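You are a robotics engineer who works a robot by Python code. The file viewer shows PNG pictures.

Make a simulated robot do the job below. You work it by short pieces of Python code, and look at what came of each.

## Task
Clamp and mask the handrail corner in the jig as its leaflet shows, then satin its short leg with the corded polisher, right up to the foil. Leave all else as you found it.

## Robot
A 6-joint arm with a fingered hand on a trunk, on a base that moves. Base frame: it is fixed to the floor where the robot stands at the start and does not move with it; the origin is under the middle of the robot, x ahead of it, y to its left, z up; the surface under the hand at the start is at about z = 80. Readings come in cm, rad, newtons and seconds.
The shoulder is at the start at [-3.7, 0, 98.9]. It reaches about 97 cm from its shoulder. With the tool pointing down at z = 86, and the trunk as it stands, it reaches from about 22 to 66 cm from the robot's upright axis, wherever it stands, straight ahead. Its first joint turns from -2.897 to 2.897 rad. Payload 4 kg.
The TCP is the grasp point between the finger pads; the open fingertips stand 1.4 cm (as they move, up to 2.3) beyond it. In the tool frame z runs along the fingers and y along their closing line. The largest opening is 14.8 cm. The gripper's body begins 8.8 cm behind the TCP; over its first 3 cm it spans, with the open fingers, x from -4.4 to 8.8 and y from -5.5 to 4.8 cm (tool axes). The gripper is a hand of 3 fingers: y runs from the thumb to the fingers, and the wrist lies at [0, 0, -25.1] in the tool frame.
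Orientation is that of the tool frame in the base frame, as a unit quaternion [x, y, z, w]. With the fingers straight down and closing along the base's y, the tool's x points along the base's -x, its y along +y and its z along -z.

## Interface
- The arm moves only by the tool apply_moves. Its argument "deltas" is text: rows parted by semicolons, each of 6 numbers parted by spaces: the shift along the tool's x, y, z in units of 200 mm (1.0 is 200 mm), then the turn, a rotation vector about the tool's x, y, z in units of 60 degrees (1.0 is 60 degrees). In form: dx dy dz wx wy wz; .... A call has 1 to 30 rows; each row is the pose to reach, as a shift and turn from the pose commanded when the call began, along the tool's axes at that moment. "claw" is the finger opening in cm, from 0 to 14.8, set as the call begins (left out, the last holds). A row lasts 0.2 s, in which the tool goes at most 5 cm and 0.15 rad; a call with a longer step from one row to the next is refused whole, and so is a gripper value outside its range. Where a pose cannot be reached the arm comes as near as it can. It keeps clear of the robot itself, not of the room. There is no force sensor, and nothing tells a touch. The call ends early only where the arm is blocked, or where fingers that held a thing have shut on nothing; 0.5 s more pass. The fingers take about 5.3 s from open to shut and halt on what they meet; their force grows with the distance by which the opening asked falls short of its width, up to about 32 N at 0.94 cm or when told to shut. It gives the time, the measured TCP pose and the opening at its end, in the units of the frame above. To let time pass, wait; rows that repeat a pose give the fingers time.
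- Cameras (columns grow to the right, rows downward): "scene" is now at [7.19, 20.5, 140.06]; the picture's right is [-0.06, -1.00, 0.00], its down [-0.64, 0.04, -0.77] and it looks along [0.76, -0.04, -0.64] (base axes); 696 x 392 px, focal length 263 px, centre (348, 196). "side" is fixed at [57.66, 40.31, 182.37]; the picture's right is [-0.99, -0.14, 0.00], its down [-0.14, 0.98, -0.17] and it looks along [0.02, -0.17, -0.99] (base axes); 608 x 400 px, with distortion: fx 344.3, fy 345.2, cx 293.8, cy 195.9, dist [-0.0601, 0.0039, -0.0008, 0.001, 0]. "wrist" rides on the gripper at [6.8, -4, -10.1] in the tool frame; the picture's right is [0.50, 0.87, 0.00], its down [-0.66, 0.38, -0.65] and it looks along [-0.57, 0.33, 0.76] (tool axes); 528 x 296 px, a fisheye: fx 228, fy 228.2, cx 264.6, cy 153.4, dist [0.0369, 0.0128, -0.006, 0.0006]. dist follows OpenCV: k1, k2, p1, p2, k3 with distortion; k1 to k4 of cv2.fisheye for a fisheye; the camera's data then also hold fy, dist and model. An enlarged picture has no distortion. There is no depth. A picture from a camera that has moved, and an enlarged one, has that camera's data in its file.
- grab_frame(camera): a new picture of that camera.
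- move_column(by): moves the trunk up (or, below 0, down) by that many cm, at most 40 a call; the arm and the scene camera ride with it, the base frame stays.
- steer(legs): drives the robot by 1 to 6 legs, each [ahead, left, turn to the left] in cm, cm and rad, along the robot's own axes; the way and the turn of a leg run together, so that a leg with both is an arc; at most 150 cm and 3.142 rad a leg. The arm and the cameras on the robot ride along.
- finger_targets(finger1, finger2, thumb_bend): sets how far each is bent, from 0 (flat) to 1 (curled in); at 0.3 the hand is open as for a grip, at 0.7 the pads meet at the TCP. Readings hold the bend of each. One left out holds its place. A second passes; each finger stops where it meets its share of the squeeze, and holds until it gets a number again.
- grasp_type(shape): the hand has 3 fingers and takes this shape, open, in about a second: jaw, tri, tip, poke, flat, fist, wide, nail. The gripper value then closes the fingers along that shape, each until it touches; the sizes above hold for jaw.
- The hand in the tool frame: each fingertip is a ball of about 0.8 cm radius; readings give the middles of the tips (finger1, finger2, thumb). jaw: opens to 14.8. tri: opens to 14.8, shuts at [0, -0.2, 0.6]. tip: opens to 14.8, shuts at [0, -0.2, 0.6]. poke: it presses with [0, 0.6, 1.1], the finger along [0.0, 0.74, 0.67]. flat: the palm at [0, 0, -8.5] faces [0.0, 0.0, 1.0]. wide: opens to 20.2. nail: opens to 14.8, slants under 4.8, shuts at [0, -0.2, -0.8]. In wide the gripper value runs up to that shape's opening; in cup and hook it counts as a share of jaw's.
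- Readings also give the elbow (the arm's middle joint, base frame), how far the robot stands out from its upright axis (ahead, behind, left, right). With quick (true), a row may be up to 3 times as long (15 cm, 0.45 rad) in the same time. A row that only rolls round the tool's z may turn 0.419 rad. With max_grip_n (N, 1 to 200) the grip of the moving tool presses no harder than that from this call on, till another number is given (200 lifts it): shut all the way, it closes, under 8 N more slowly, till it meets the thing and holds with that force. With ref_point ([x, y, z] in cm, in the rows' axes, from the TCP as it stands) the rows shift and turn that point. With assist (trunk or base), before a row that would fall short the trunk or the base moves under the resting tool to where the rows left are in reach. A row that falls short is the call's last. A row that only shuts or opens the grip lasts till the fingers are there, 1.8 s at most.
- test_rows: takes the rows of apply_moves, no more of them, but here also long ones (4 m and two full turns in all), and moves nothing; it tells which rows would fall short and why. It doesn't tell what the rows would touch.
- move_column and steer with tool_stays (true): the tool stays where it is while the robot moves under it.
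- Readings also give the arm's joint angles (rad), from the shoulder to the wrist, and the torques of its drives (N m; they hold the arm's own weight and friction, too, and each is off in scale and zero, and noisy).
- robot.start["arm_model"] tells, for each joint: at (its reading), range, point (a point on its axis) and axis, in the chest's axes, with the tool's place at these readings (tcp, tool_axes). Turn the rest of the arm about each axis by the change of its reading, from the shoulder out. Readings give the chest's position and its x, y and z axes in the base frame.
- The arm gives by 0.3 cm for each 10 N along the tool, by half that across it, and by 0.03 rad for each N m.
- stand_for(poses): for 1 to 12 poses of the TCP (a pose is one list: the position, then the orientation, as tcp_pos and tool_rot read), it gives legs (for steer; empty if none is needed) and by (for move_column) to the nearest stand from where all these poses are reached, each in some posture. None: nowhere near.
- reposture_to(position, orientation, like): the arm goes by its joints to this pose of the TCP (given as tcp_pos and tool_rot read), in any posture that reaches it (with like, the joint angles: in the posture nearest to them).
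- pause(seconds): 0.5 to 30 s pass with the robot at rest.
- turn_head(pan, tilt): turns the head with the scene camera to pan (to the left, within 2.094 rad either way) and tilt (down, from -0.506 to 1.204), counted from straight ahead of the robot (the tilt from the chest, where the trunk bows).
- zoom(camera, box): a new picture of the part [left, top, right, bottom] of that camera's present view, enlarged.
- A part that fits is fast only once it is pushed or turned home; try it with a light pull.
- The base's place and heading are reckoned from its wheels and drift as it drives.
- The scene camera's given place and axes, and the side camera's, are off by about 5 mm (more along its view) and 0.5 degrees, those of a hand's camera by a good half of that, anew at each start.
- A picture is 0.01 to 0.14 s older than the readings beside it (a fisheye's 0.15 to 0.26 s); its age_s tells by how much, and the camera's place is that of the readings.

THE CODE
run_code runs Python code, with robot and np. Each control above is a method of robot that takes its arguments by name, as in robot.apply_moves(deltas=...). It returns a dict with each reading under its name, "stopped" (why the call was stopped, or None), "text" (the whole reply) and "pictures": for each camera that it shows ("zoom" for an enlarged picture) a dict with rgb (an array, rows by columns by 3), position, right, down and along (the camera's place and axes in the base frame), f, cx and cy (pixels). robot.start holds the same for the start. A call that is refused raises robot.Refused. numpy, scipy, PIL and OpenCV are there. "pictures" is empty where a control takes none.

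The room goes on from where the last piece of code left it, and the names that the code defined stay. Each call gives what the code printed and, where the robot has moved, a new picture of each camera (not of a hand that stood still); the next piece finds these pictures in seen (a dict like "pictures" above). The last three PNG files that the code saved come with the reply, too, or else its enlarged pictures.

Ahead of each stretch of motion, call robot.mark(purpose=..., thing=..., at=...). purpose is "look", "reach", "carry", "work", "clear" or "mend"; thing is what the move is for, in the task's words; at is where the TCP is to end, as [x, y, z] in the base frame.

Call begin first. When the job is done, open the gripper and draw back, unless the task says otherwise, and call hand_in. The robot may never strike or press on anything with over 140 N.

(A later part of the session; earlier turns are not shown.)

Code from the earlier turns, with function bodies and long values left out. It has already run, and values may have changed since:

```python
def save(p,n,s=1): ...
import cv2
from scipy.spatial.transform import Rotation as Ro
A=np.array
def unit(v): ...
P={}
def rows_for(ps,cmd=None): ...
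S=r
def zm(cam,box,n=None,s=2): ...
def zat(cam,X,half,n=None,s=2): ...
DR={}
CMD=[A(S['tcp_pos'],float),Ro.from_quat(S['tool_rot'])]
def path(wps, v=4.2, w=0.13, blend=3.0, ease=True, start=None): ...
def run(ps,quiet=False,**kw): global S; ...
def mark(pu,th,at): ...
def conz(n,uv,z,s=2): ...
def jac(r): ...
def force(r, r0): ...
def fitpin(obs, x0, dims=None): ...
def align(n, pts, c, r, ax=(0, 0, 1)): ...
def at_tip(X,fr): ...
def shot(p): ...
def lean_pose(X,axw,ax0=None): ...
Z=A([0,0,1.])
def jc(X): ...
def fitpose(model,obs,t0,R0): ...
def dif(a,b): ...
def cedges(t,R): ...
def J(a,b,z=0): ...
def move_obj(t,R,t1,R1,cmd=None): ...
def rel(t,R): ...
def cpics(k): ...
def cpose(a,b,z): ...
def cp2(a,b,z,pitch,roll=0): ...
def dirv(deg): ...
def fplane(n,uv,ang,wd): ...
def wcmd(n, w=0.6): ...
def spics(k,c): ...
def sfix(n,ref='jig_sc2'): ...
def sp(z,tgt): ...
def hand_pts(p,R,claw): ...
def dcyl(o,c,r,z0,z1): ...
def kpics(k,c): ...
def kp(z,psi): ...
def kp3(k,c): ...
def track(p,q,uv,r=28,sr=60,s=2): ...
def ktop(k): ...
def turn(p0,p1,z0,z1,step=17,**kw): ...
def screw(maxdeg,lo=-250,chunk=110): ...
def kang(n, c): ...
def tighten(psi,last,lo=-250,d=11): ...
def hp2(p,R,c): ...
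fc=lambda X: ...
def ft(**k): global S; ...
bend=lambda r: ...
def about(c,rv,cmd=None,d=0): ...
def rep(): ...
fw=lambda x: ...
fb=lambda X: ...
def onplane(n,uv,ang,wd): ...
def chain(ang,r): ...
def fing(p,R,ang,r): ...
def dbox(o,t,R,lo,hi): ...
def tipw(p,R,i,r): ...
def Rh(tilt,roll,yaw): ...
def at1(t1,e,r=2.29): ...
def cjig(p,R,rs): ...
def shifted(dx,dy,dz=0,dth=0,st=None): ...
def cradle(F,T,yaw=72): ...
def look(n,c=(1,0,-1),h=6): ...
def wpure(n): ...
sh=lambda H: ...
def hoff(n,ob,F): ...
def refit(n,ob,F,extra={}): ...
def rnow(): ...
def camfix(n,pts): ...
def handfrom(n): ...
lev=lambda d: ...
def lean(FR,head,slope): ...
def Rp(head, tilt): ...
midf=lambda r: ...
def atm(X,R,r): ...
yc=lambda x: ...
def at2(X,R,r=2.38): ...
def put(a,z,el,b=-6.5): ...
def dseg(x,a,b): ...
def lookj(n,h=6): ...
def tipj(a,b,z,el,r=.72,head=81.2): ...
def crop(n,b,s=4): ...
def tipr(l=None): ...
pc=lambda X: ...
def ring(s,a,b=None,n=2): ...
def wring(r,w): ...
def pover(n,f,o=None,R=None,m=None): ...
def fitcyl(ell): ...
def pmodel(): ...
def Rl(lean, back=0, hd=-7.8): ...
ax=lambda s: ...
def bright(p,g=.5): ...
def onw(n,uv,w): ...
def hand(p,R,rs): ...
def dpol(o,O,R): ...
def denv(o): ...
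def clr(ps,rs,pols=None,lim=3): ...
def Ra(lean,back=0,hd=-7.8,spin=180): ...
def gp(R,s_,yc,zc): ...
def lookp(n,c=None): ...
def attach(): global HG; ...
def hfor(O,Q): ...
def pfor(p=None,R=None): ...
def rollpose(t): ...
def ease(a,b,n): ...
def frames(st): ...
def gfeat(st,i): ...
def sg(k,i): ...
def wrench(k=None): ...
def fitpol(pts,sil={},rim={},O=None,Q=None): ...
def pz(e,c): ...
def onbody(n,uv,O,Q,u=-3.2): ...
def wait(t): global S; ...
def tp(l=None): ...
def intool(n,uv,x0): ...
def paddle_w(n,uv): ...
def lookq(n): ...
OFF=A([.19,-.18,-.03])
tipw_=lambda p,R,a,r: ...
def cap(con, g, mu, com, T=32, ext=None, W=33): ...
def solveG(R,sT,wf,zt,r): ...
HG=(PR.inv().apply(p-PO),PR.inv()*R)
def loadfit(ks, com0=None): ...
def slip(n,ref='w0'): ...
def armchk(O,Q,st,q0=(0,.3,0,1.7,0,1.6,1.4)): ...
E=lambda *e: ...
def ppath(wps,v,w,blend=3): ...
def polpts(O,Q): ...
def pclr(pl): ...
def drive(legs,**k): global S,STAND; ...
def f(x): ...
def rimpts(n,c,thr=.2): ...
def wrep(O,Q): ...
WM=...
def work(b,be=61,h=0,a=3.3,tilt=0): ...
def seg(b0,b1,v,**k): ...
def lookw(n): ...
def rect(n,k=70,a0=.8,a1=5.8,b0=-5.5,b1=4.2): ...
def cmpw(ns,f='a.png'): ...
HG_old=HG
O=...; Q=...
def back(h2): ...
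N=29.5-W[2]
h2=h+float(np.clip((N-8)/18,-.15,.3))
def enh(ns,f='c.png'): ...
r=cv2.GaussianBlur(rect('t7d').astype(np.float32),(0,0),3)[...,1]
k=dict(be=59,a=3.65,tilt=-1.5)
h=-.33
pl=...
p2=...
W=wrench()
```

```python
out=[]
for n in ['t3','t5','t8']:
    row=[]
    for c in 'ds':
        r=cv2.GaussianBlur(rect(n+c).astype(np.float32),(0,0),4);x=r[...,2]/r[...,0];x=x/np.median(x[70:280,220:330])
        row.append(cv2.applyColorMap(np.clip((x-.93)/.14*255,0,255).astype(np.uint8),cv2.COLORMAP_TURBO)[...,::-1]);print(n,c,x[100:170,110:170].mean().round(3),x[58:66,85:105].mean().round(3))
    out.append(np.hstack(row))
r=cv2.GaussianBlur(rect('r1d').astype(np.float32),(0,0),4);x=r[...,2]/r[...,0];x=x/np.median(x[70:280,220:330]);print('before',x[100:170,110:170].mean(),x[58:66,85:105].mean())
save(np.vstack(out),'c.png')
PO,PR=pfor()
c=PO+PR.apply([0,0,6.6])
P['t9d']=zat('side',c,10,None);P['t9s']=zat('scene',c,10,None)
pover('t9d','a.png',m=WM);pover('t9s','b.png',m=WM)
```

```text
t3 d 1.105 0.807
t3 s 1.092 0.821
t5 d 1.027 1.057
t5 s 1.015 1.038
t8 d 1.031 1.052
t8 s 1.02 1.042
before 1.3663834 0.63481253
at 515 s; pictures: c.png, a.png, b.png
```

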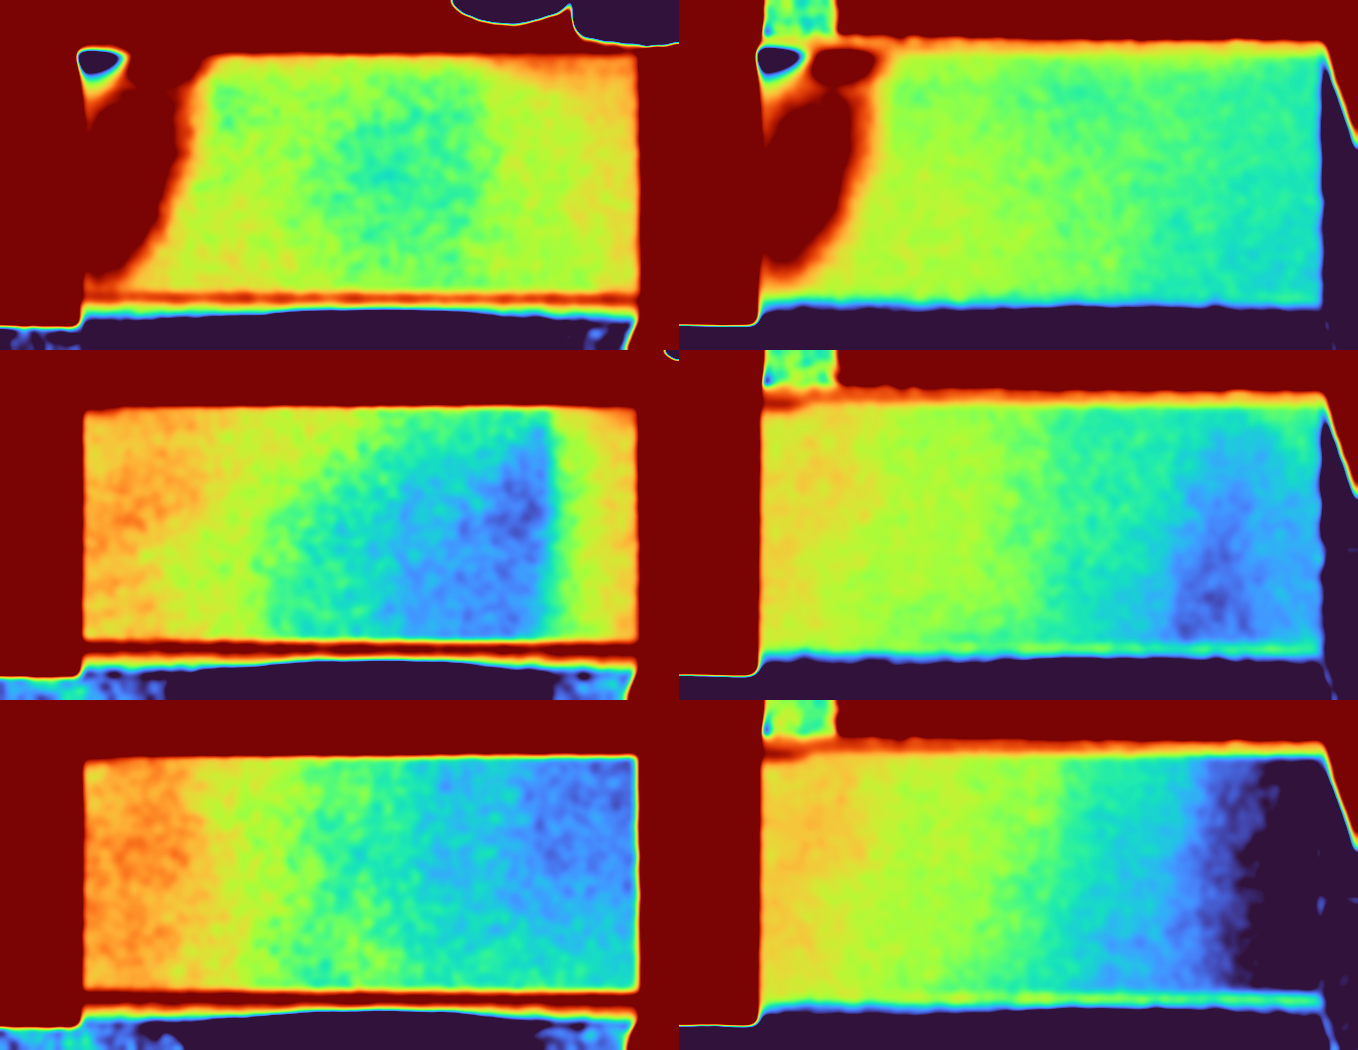

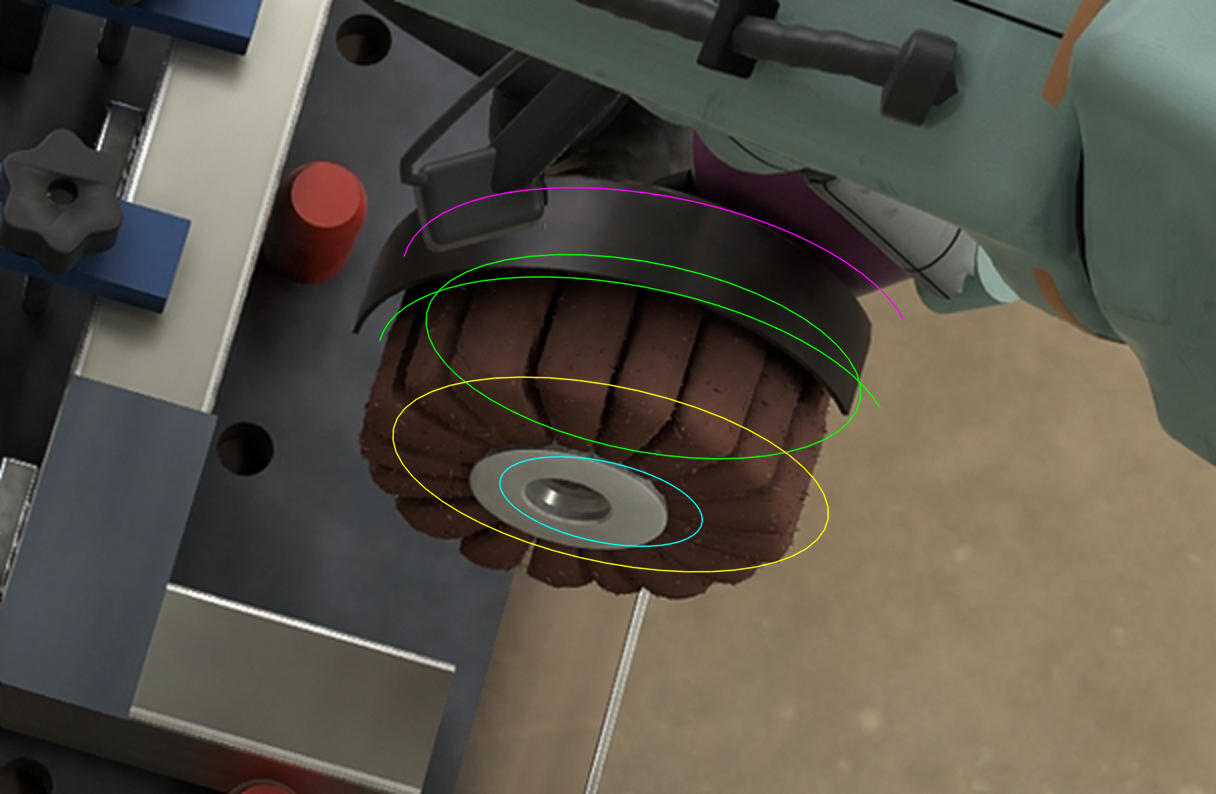

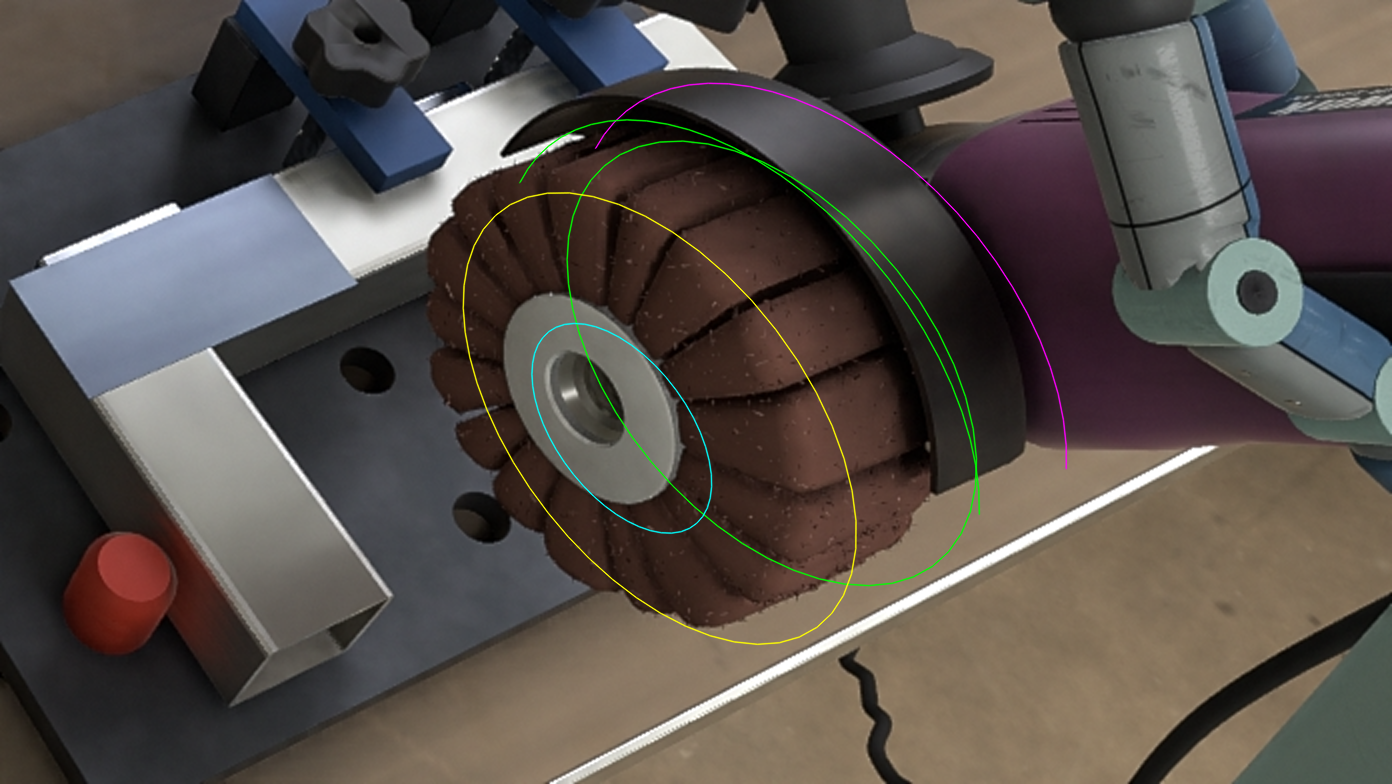

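```python
obs={'t9d':{'gT':(846,414),'gF':(356,333)},'t9s':{'gT':(935,492),'gB':(1024,451)}}
rim={'t9d':[(470,478),(667,520),(545,449),(595,549)],'t9s':[(504,350),(679,435),(545,293),(640,503)]}
O,Q=fitpol(obs,{},rim);wrep(PO,PR);wrep(O,Q)
for it in range(2):
    rim={n:rimpts(n,(O,Q)) for n in obs};O,Q=fitpol(obs,{},rim,O,Q);wrep(O,Q)
HGn=(Q.inv().apply(A(S['tcp_pos'])-O),Q.inv()*Ro.from_quat(S['tool_rot']))
for H in (HG_old,HG,HGn):
    Ri=H[1].inv();print(H[0].round(2),'w in tool',Ri.apply([0,0,1]).round(3),'s in tool',Ri.apply([1,0,0]).round(3))
print(OFF,list(P.keys())[-90:])
print(DR)
save(bright(P['pol_sc4'],.6),'a.png',2);save(bright(P['polw4'],.6),'b.png',2);save(bright(P['polw5'],.6),'c.png',2)
```

```text
fit [38.52 -5.94 95.69] [-10.1  58.6 -88.3] sd 0.04 max 0.09
hub face [ 5.98  4.7  14.69] centre [ 8.15  4.7  14.75] axis tilt up -1.8 yaw -0.0 pitch 59.0
hub face [ 5.77  3.88 14.77] centre [ 7.94  3.99 14.74] axis tilt up 0.9 yaw -2.8 pitch 58.6
fit [38.73 -5.96 95.7 ] [ -8.1  56.5 -87.8] sd 0.06 max 0.21
hub face [ 5.75  3.93 14.84] centre [ 7.92  3.97 14.79] axis tilt up 1.2 yaw -1.1 pitch 56.5
fit [38.73 -5.96 95.69] [ -8.   56.5 -87.7] sd 0.06 max 0.2
hub face [ 5.75  3.92 14.83] centre [ 7.92  3.97 14.78] axis tilt up 1.3 yaw -1.2 pitch 56.5
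[-11.31   0.21  -1.01] w in tool [ 0.01 -0.98 -0.18] s in tool [ 1.   -0.01  0.08]
[-12.33   0.11  -0.91] w in tool [-0.06 -0.96 -0.26] s in tool [ 1.   -0.06 -0.01]
[-13.04   0.29  -0.49] w in tool [-0.1  -0.95 -0.29] s in tool [ 0.99 -0.09 -0.06]
[ 0.19 -0.18 -0.03] ['q1', 'q1d', 'q1s', 'r1', 'r1z', 'r1d', 'r1s', 'r1h', 'r2', 'r2s', 'r2d', 'r3', 'r3s', 'r3d', 'r4', 'r4s', 'r4d', 'r5', 'r5s', 'r5d', 'r5z', 'r6', 'r6s', 'r6d', 'r7', 'r8', 'r8d', 'r9', 'r9s', 'r9d', 'r9z', 'r10', 'r10s', 'r10d', 'r10z', 'r11', 'r11s', 'r11d', 'r12', 'r12s', 'r12d', 'r13', 'r13s', 'r13d', 'r14', 'r14s', 'r14d', 'r15d', 'r15', 'r16', 'r16s', 'r16d', 'r17', 'r17s', 'r17d', 'r18', 'r18s', 'r18d', 'r18z', 'r19', 'r19s', 'r19d', 'w0', 'w1', 't1d', 'w4', 'w5', 't2d', 't2s', 't2j', 'w6', 't3d', 't3s', 't4d', 't4s', 't5d', 't5s', 't6d', 't6s', 'w7', 'w8', 't7d', 't7s', 'w9', 'w10', 't8d', 't8s', 'w11', 't9d', 't9s']
{0: array([-0.12,  0.06, -0.  ]), 2: array([-0.06,  0.27,  0.  ])}
at 515 s; pictures: a.png, b.png, c.png
```

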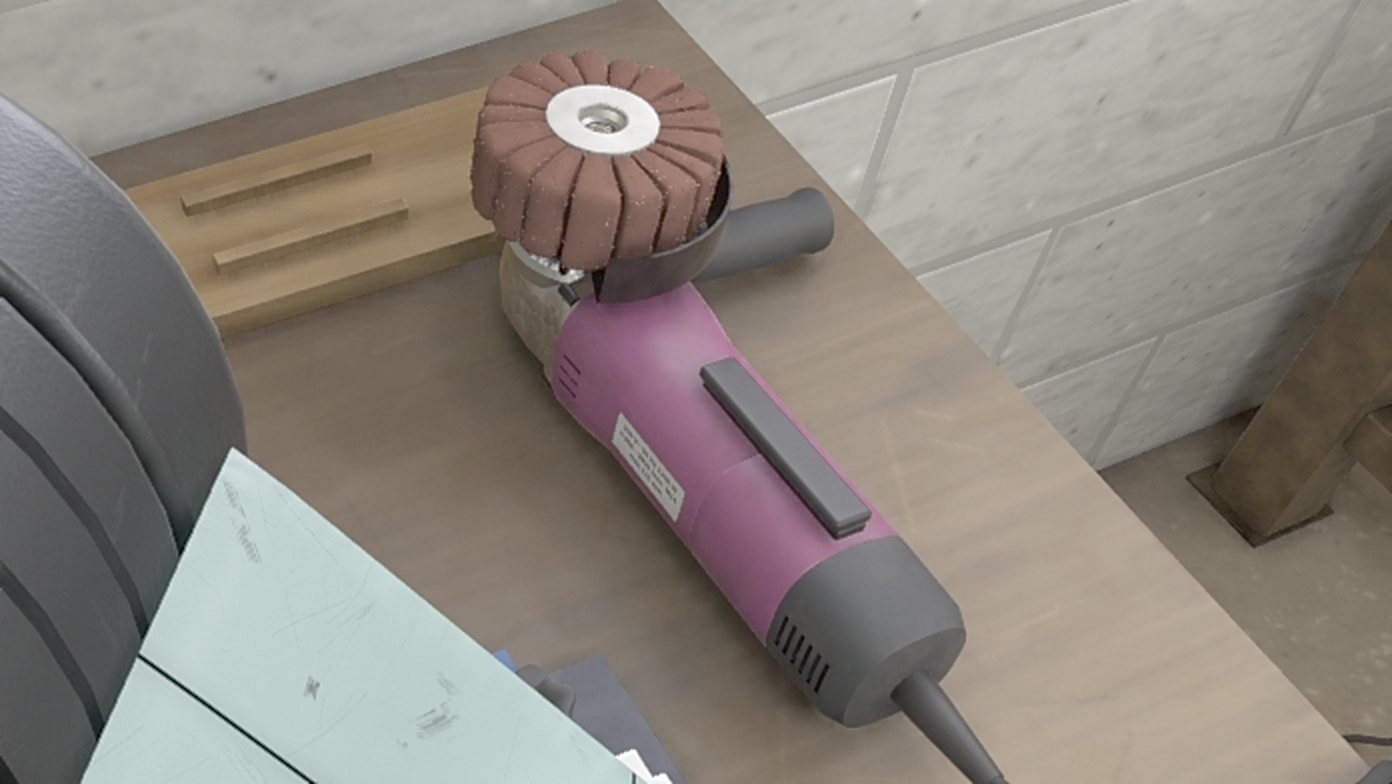

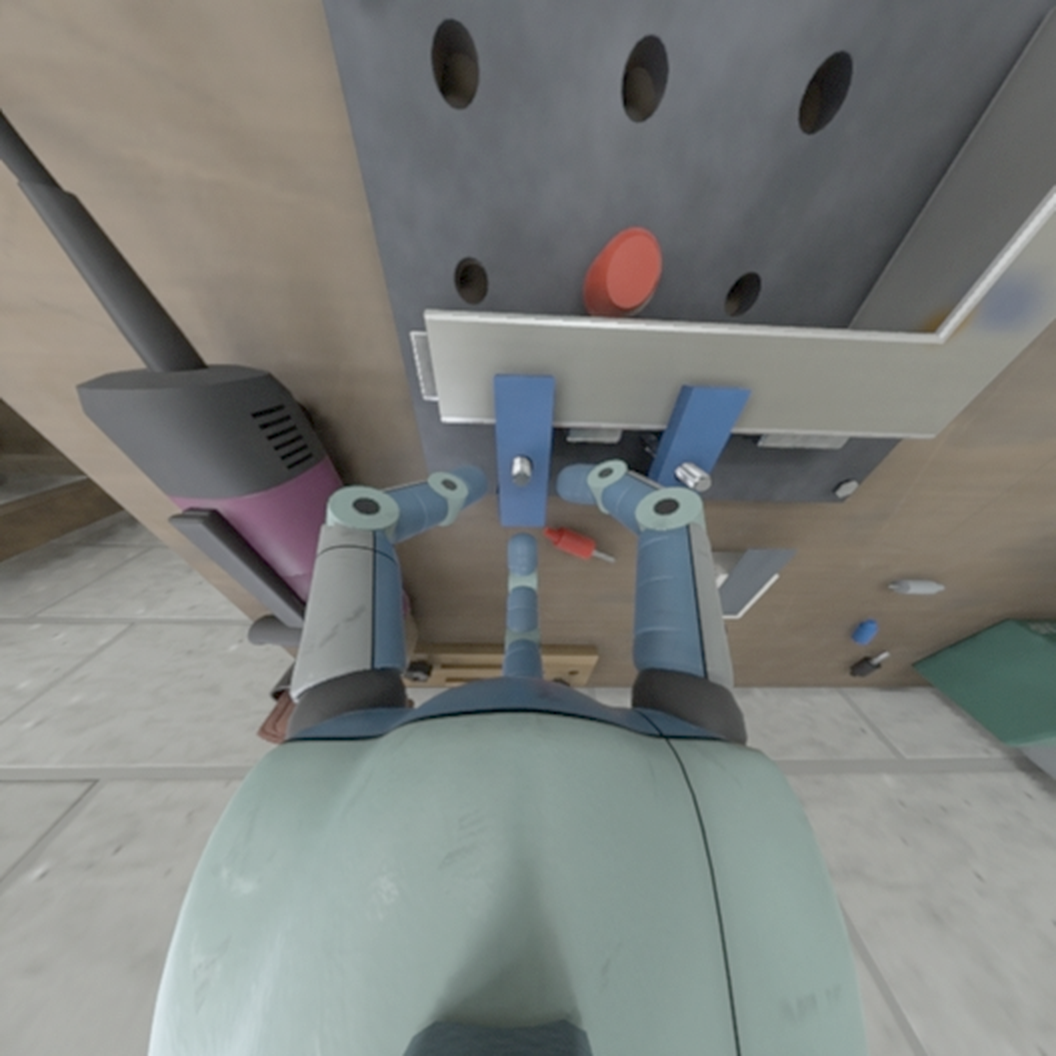

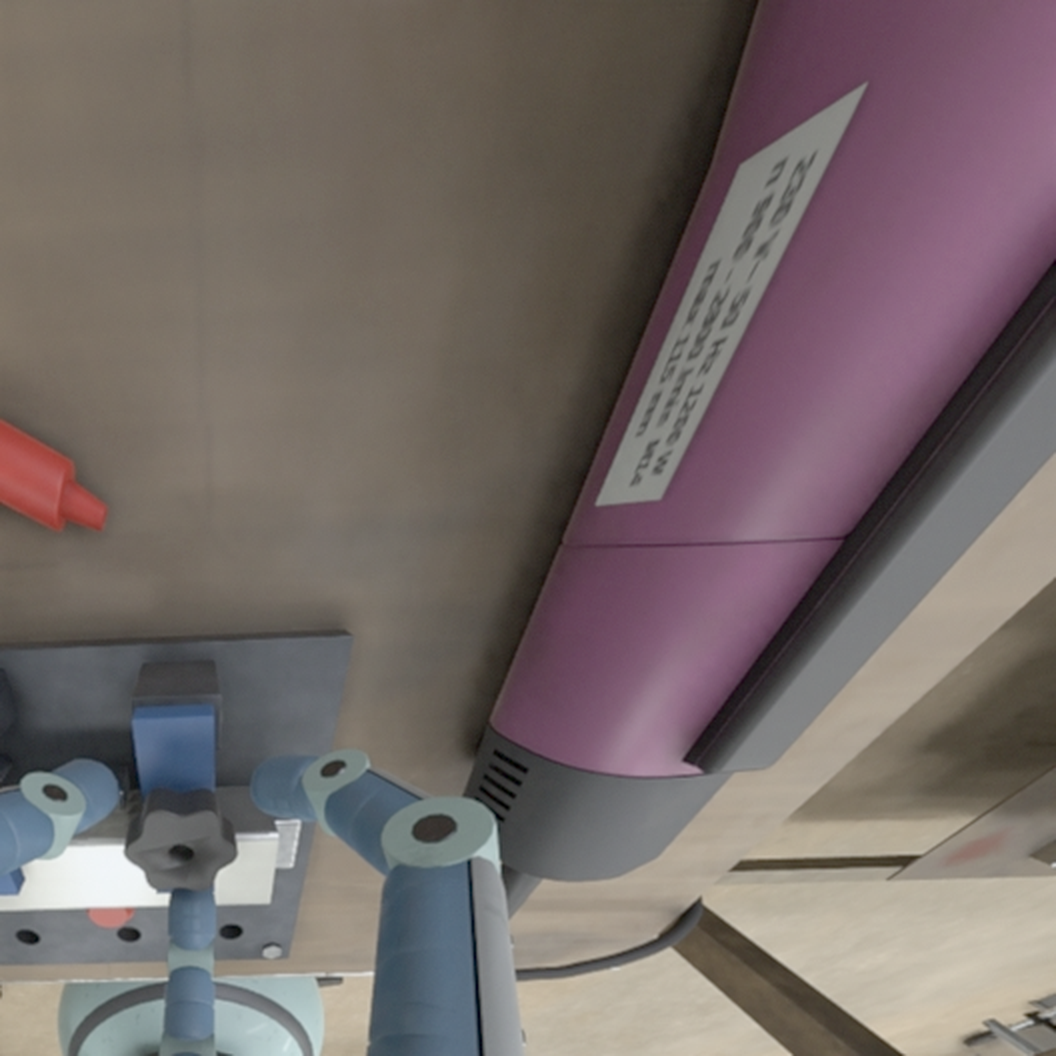

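```python
def fitto(im,h=520):
    return cv2.resize(im,(int(im.shape[1]*h/im.shape[0]),h),interpolation=cv2.INTER_CUBIC)
save(np.hstack([fitto(bright(P[n],.6)) for n in ['r5z','r9z']]),'a.png')
save(np.vstack([bright(P[n],.6) for n in ['r4s','r5s']]),'b.png',2)
save(np.vstack([bright(P[n],.6) for n in ['r4d','r5d']]),'c.png',2)
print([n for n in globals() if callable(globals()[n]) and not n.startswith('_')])
```

```text
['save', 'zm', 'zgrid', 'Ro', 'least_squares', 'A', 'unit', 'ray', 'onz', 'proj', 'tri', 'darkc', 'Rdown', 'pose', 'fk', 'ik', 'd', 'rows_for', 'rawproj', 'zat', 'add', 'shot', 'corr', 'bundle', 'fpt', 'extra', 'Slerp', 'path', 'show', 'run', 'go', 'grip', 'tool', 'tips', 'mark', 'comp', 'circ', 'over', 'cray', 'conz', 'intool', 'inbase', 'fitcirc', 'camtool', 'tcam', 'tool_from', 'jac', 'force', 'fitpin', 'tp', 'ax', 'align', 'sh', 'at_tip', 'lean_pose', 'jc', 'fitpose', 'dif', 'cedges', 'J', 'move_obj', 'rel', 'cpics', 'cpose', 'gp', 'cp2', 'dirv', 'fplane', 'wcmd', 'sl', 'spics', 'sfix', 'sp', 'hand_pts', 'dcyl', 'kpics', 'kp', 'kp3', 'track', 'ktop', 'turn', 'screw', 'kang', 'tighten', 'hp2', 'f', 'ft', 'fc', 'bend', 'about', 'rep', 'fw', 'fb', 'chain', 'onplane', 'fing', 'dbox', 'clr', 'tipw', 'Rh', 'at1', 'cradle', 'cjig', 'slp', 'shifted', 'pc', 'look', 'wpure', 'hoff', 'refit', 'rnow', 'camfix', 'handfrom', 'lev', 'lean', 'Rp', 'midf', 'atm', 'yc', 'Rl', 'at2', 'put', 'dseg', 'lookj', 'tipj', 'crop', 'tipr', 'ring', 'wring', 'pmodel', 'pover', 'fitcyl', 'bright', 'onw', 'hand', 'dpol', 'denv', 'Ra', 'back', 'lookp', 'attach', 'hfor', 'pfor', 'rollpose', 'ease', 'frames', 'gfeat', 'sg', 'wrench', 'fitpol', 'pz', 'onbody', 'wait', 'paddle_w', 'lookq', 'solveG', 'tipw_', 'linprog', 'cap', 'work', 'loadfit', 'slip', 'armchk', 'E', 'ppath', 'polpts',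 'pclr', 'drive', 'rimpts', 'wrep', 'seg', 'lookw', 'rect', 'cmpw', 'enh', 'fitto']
at 515 s; pictures: a.png, b.png, c.png
```

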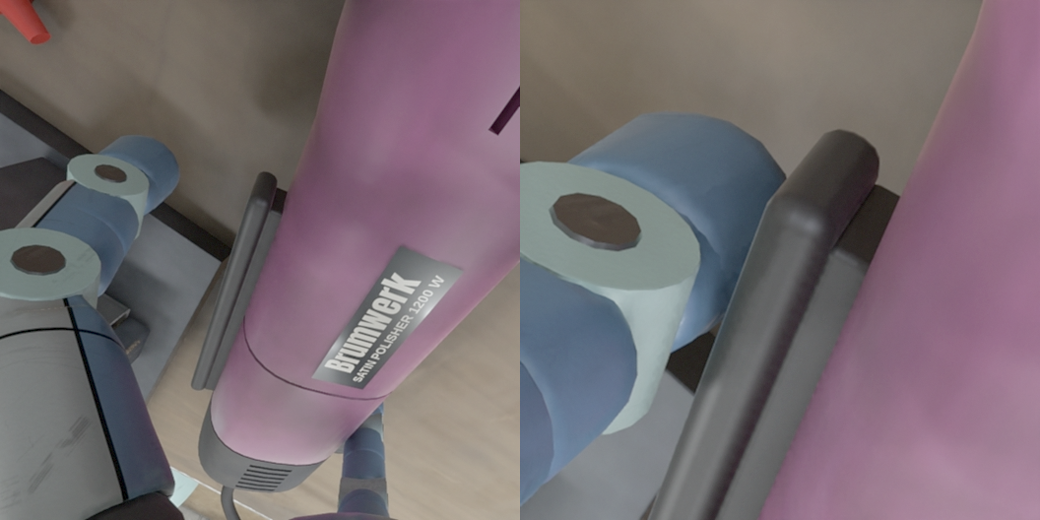

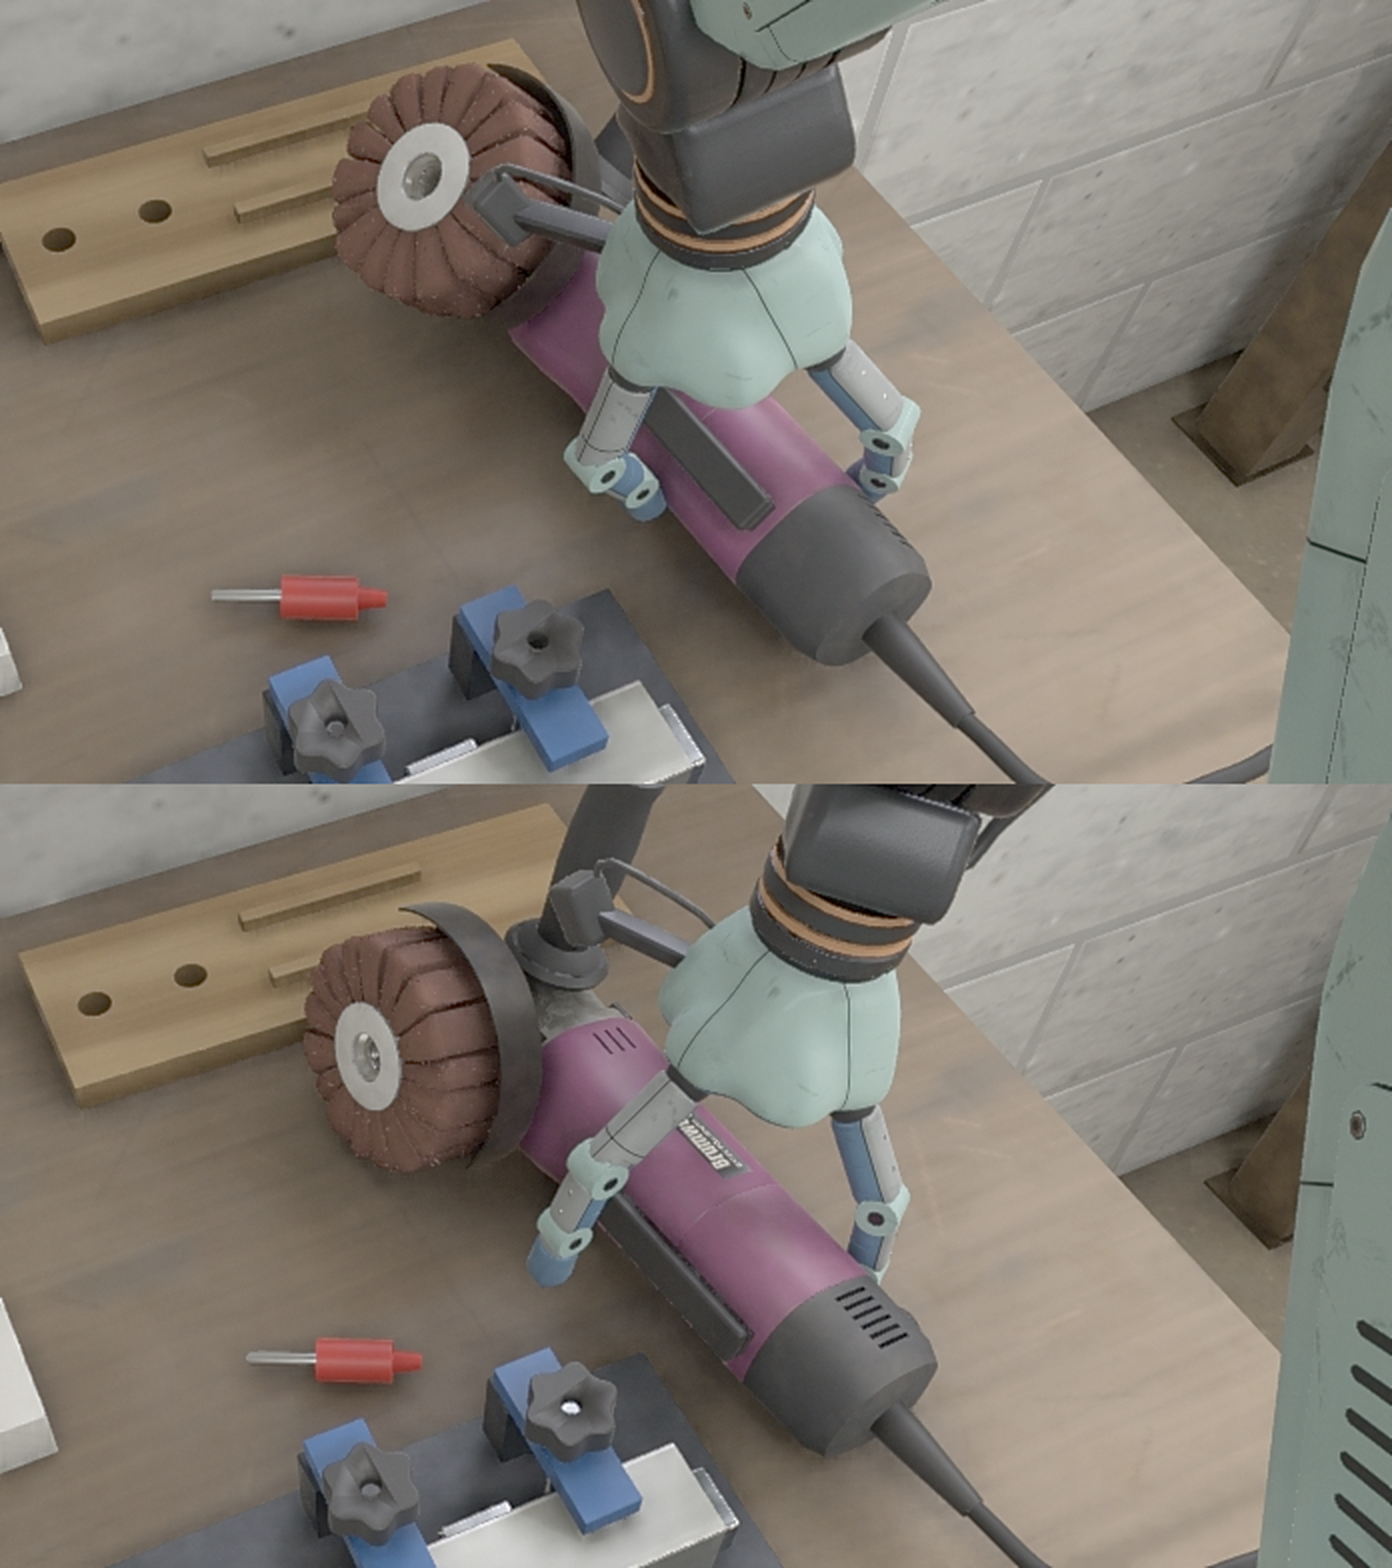

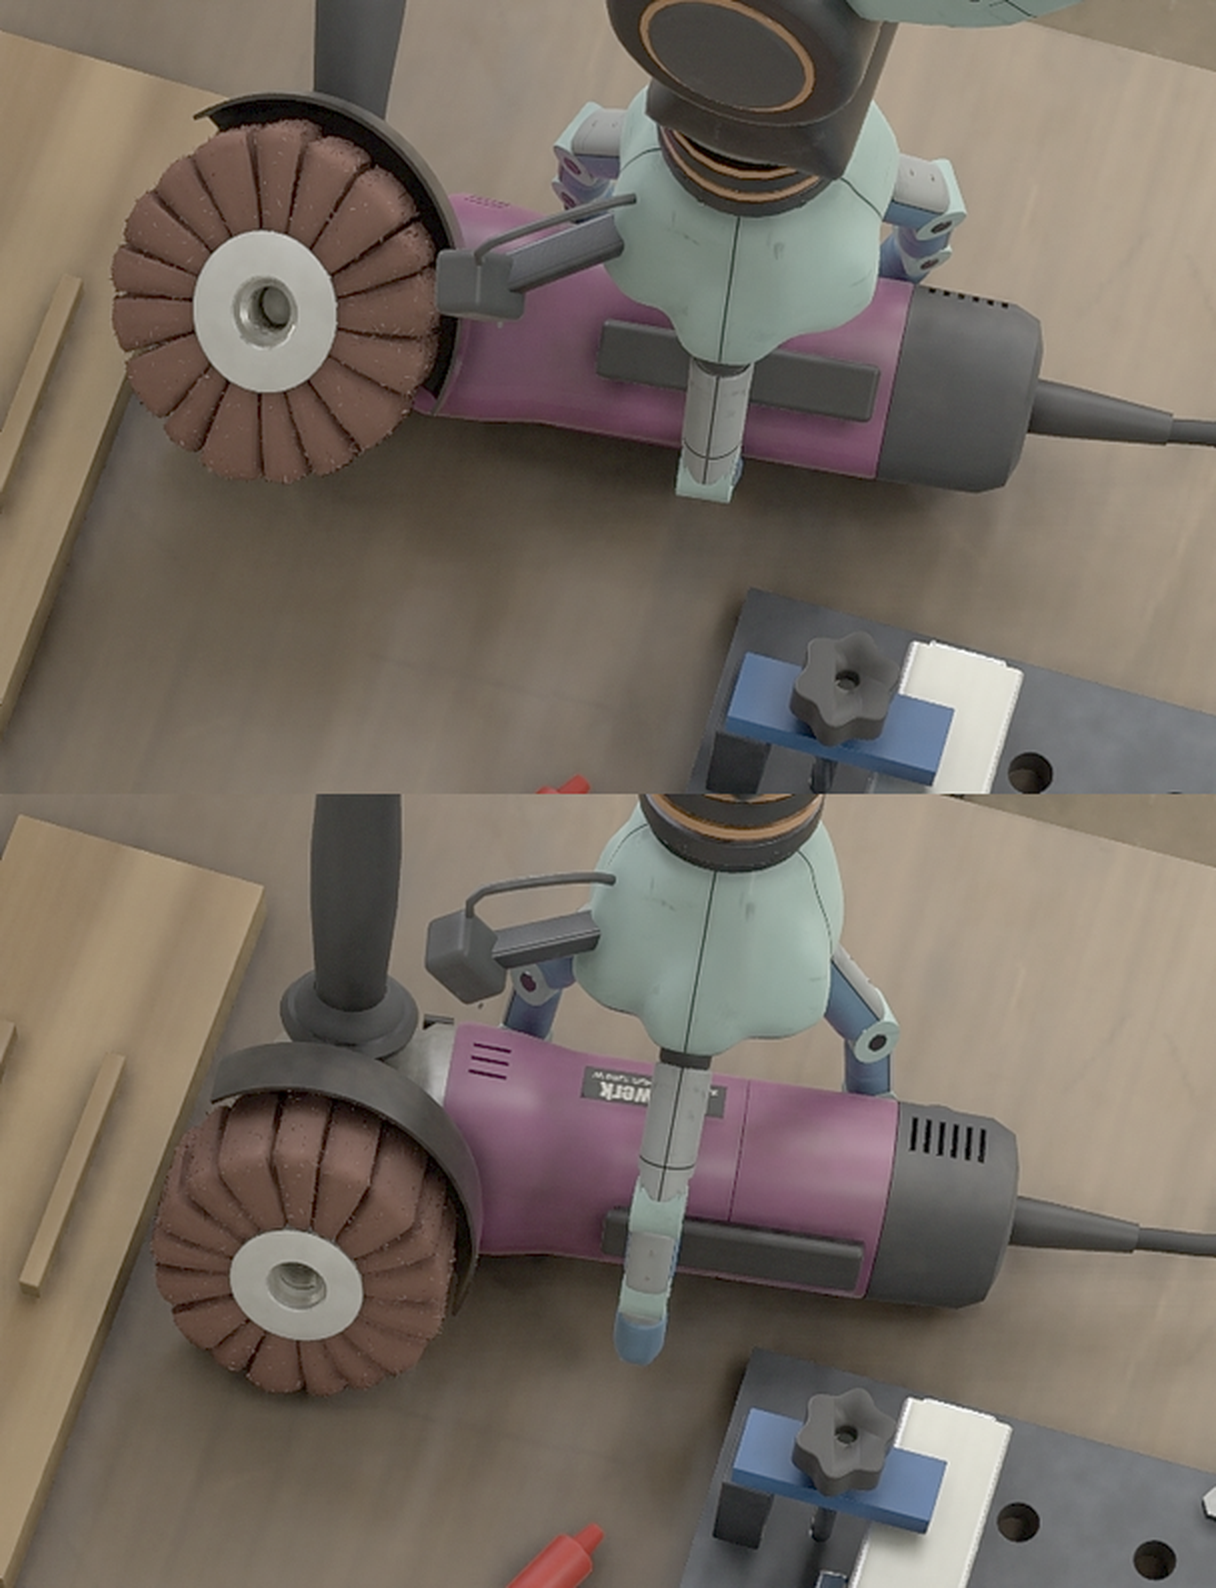

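```python
import linecache
con0=[((-11.2,.9,3.4),(0,-.35,-.94)),((-5.6,-.7,-3.55),(0,.2,.98)),((-17,-.7,-3.1),(0,.22,.97))]
for H in (HG_old,HGn):
    print([(H[0]+H[1].apply(t)).round(2) for t in A(S['fingertips'])])
con1=[((-12.7,.9,3.4),(0,-.35,-.94)),((-6.7,-.9,-3.5),(0,.25,.97)),((-18.7,-.3,-3.25),(0,.1,.99))]
rolls=(-30,-45,-55,-67,-78,-90)
for nm,con in(('before',con0),('now',con1)):
    CH=unit(A(con[0][0])-(A(con[1][0])+A(con[2][0]))/2);print(nm,rolls)
    for be in(0,15,30,45,58):
        print('  ',be,[cap(con,Ro.from_euler('ZYX',[0,be,ro],degrees=True).inv().apply(-Z),.8,A([-9.2,-.3,.7]),W=34) for ro in rolls])
PO,PR=O,Q
OFF=A(S['tcp_pos'])-CMD[0];attach();print(OFF,HG[0])
S1=shifted(0,-28.2)
D=Ro.from_euler('z',S['robot x, y, heading'][2]).apply([0,-28.2,0])
W0=(PO+D,PR);print(W0[0])
wps=[W0,(A([46,-33,91.]),E(5,54,-68)),(A([54,-32,88.]),E(8,42,-54)),(A([63,-31,86.5]),E(2,23,-48)),pz([-5.5,3,-45],[66.4,-29.8,85.8]),pz([-5.5,0,-44],[66.4,-29.8,83.6])]
for x in wps: print(armchk(*x,S1))
```

```text
[array([-4.69, -0.82, -4.12]), array([-16.99,   0.21,  -5.01]), array([-11.21,   1.93,   2.31])]
[array([-6.72, -0.31, -4.26]), array([-19.08,  -0.82,  -3.76]), array([-12.82,   2.37,   2.61])]
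before (-30, -45, -55, -67, -78, -90)
   0 [1.34, 1.32, 1.36, 1.43, 1.43, 1.23]
   15 [1.39, 1.37, 1.41, 1.52, 1.3, 1.14]
   30 [1.56, 1.54, 1.56, 1.5, 1.28, 1.13]
   45 [1.77, 1.66, 1.58, 1.52, 1.33, 1.2]
   58 [1.65, 1.62, 1.56, 1.51, 1.47, 1.35]
now (-30, -45, -55, -67, -78, -90)
   0 [1.33, 1.32, 1.3, 1.12, 0.94, 0.83]
   15 [1.36, 1.35, 1.33, 1.03, 0.89, 0.79]
   30 [1.5, 1.45, 1.28, 1.03, 0.89, 0.81]
   45 [1.61, 1.45, 1.33, 1.1, 0.97, 0.88]
   58 [1.55, 1.44, 1.38, 1.24, 1.11, 1.02]
[-0.17  0.11 -0.17] [-13.04   0.29  -0.49]
[ 34.43 -33.83  95.69]
(array([ 0.5 , -0.11,  0.  ,  2.14, -0.64,  1.74,  1.13]), 0.0, 'upper', [22, 22, 23], 'fore', [23, 23, 24], 'elbow', array([ 26., -10., 136.]), 'boot', array([ 17., -31., 122.]))
(array([ 0.43,  0.2 ,  0.  ,  1.82, -0.44,  1.81,  1.09]), 0.0, 'upper', [22, 21, 21], 'fore', [21, 22, 22], 'elbow', array([ 35., -17., 132.]), 'boot', array([ 27., -35., 117.]))
(array([ 0.48,  0.34,  0.  ,  1.65, -0.19,  1.77,  1.01]), 0.0, 'upper', [23, 21, 21], 'fore', [22, 23, 24], 'elbow', array([ 38., -20., 129.]), 'boot', array([ 30., -35., 109.]))
(array([0.52, 0.39, 0.  , 1.62, 0.13, 1.58, 0.95]), 0.0, 'upper', [26, 22, 20], 'fore', [25, 26, 28], 'elbow', array([ 39., -21., 128.]), 'boot', array([ 34., -32.,  99.]))
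(array([0.53, 0.4 , 0.  , 1.73, 0.45, 1.25, 0.82]), 0.0, 'upper', [33, 28, 24], 'fore', [28, 31, 34], 'elbow', array([ 39., -22., 128.]), 'boot', array([ 39., -27.,  87.]))
(array([0.54, 0.43, 0.  , 1.78, 0.51, 1.17, 0.73]), 0.0, 'upper', [34, 30, 27], 'fore', [28, 31, 35], 'elbow', array([ 39., -23., 128.]), 'boot', array([ 39., -27.,  84.]))
at 515 s; pictures: none, as the robot has not moved
```

```python
P['c1d']=zm('side',[340,0,608,260],'a.png');P['c1s']=zm('scene',[400,170,696,392],'b.png')
P['c1w']=zm('wrist',[150,60,450,296]);save(bright(P['c1w'],.7),'c.png',2)
print({k:S[k] for k in S if 'stand' in k or 'robot' in k})
```

```text
{'robot x, y, heading': [26.81, 17.57, -0.153], 'stands out': [34.4, 31.6, 35.3, 27.4]}
at 519 s; pictures: a.png, b.png, c.png
```

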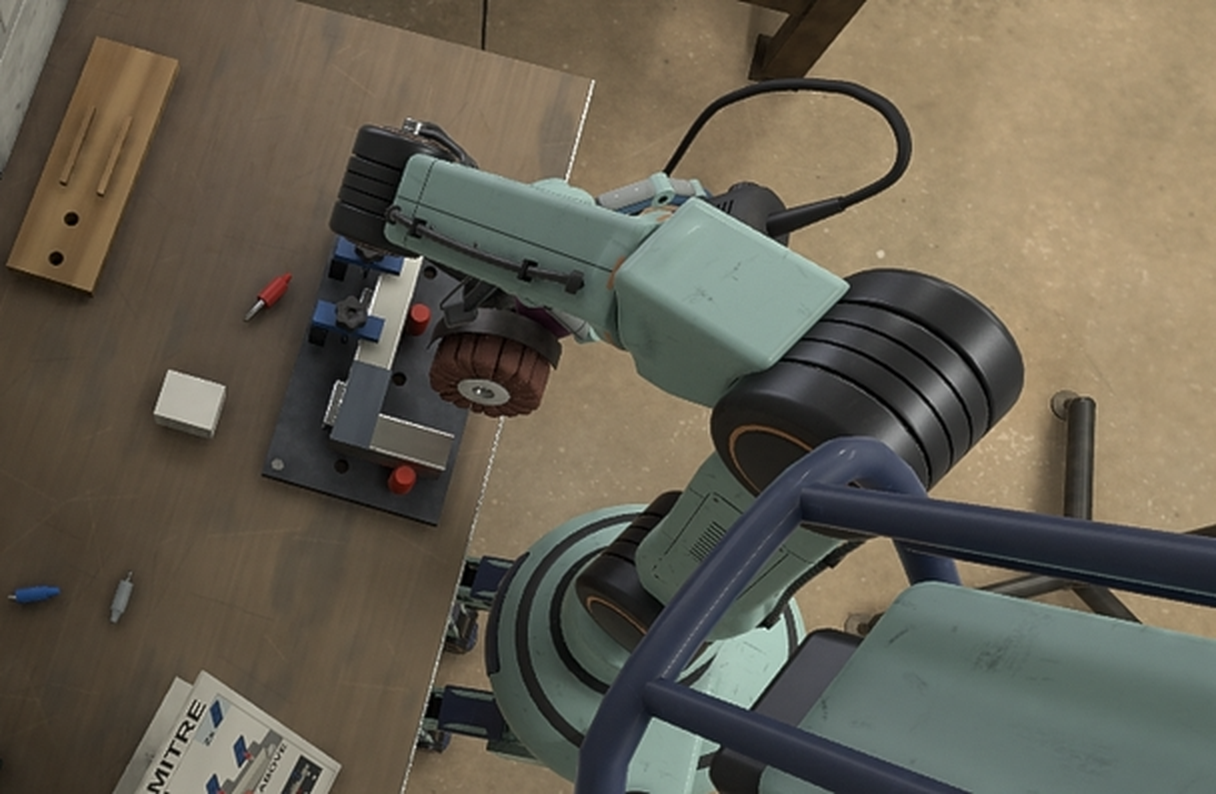

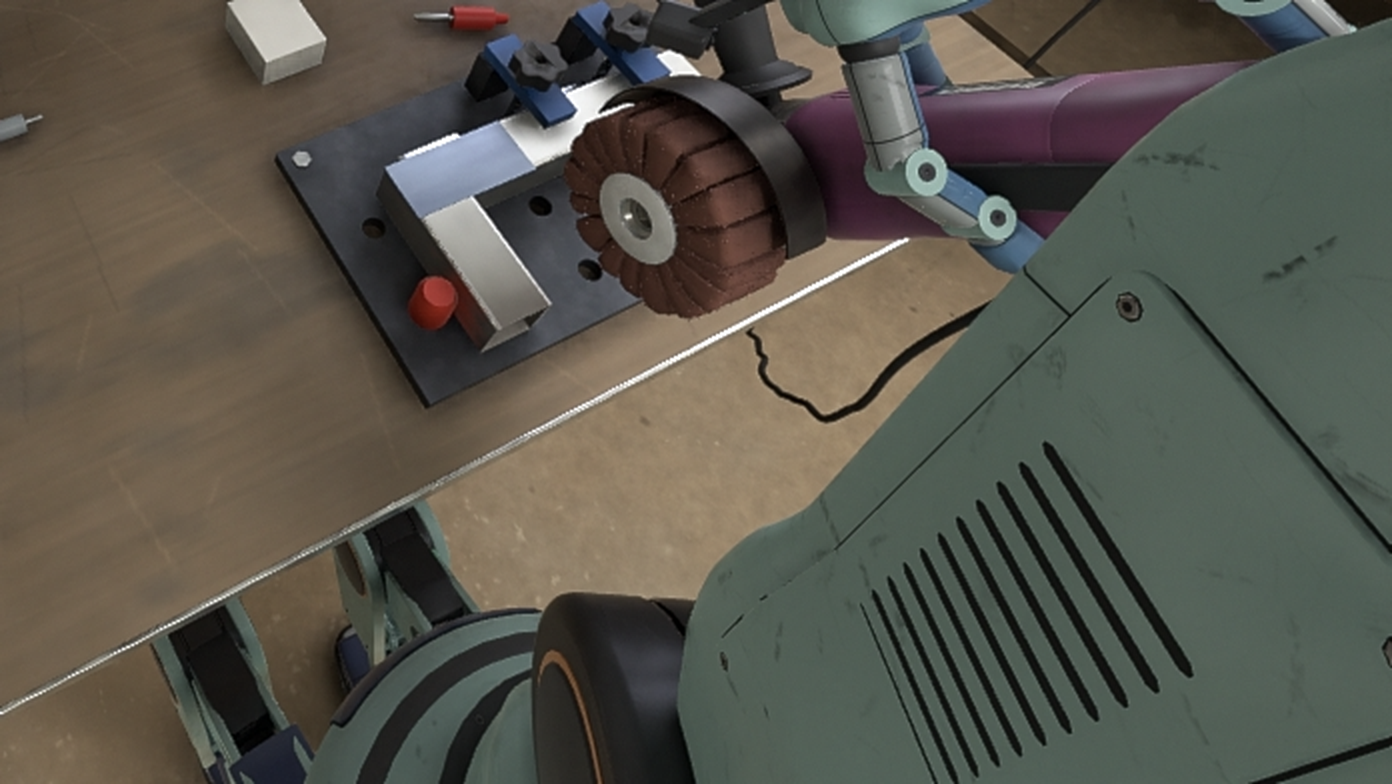

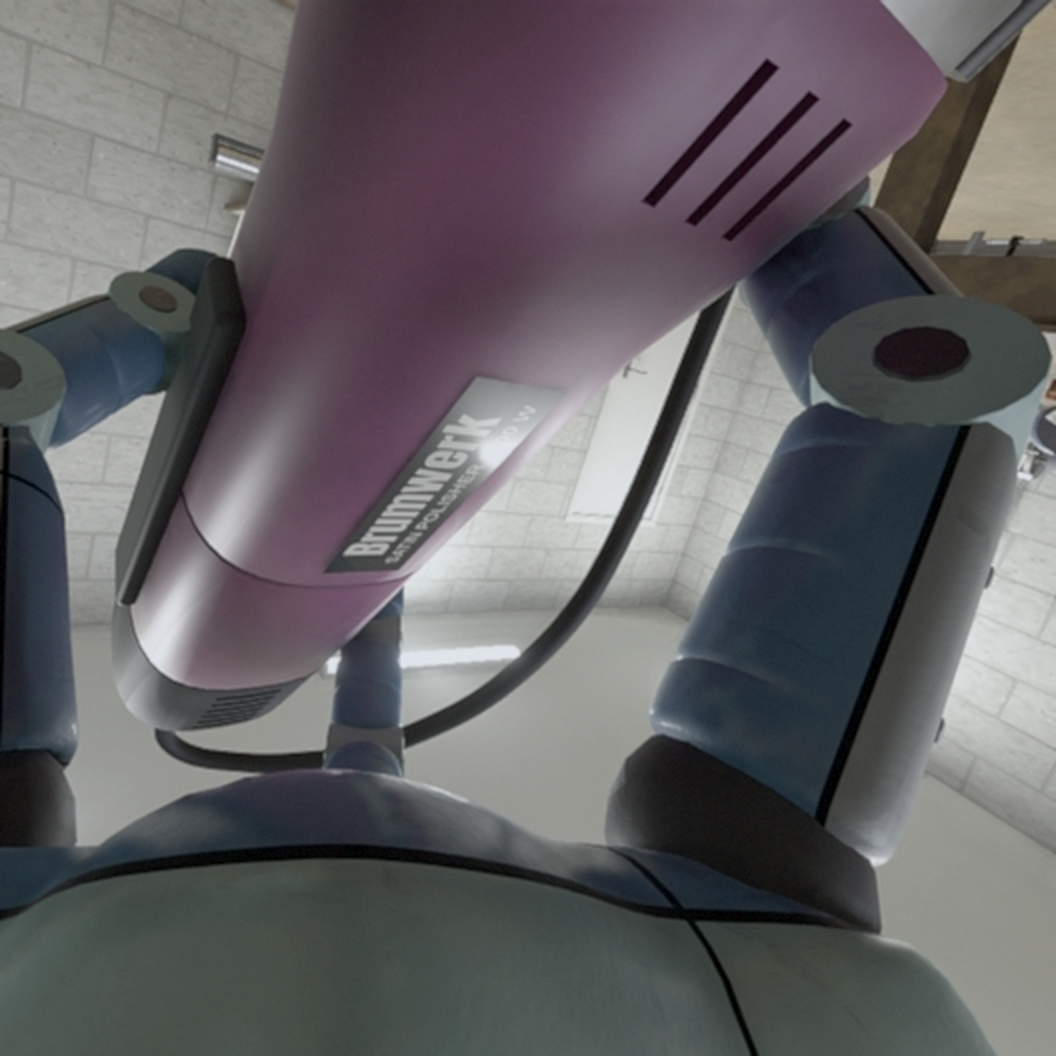

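```python
for uv in [(825,418),(770,385),(750,332)]: print(conz('c1s',uv,0.5))
W1=(A([39.5,-34,95.2]),E(1,55,-72))
sg1=ppath([(W1[0]-D,W1[1])],1.0,.035);print(len(sg1));pclr(sg1)
print(armchk(*sg1[-1],S))
dr_=[(sg1[-1][0]+D*t,sg1[-1][1]) for t in np.linspace(0,1,8)];pclr(dr_)
rs=[t[0] for t in tipr()]
clr([(hfor(*x)[0]+OFF,hfor(*x)[1]) for x in sg1+dr_],rs,sg1+dr_,lim=4)
print(robot.test_rows(deltas=rows_for([hfor(*x) for x in sg1]))['text'])
```

```text
[ 15.64 -67.28   0.5 ]
[ 23.02 -64.79   0.5 ]
[ 29.8  -69.27   0.5 ]
8
polisher: {'table': 10.61, 'jig': 5.61}
(array([ 0.53,  0.04,  0.  ,  1.94, -0.52,  1.81,  1.02]), 0.0, 'upper', [22, 22, 23], 'fore', [22, 22, 24], 'elbow', array([ 34.,  14., 135.]), 'boot', array([ 25.,  -6., 121.]))
polisher: {'table': 10.87, 'jig': 5.34}
f1-body 0.09@0; f1-handle 3.44@0; f2-body -0.82@15; th-body -0.76@15; th-pad -1.04@0; cam-guard 2.14@0; cam-wheel 2.99@0; cam-handle 3.72@0;
every row is in reach
fingertips at the last pose, as now bent (base frame): [[39.1, -10.2, 100.2], [32.5, -10.0, 110.6], [35.2, -2.9, 104.9]]
at 521 s; pictures: scene, wrist, side
```

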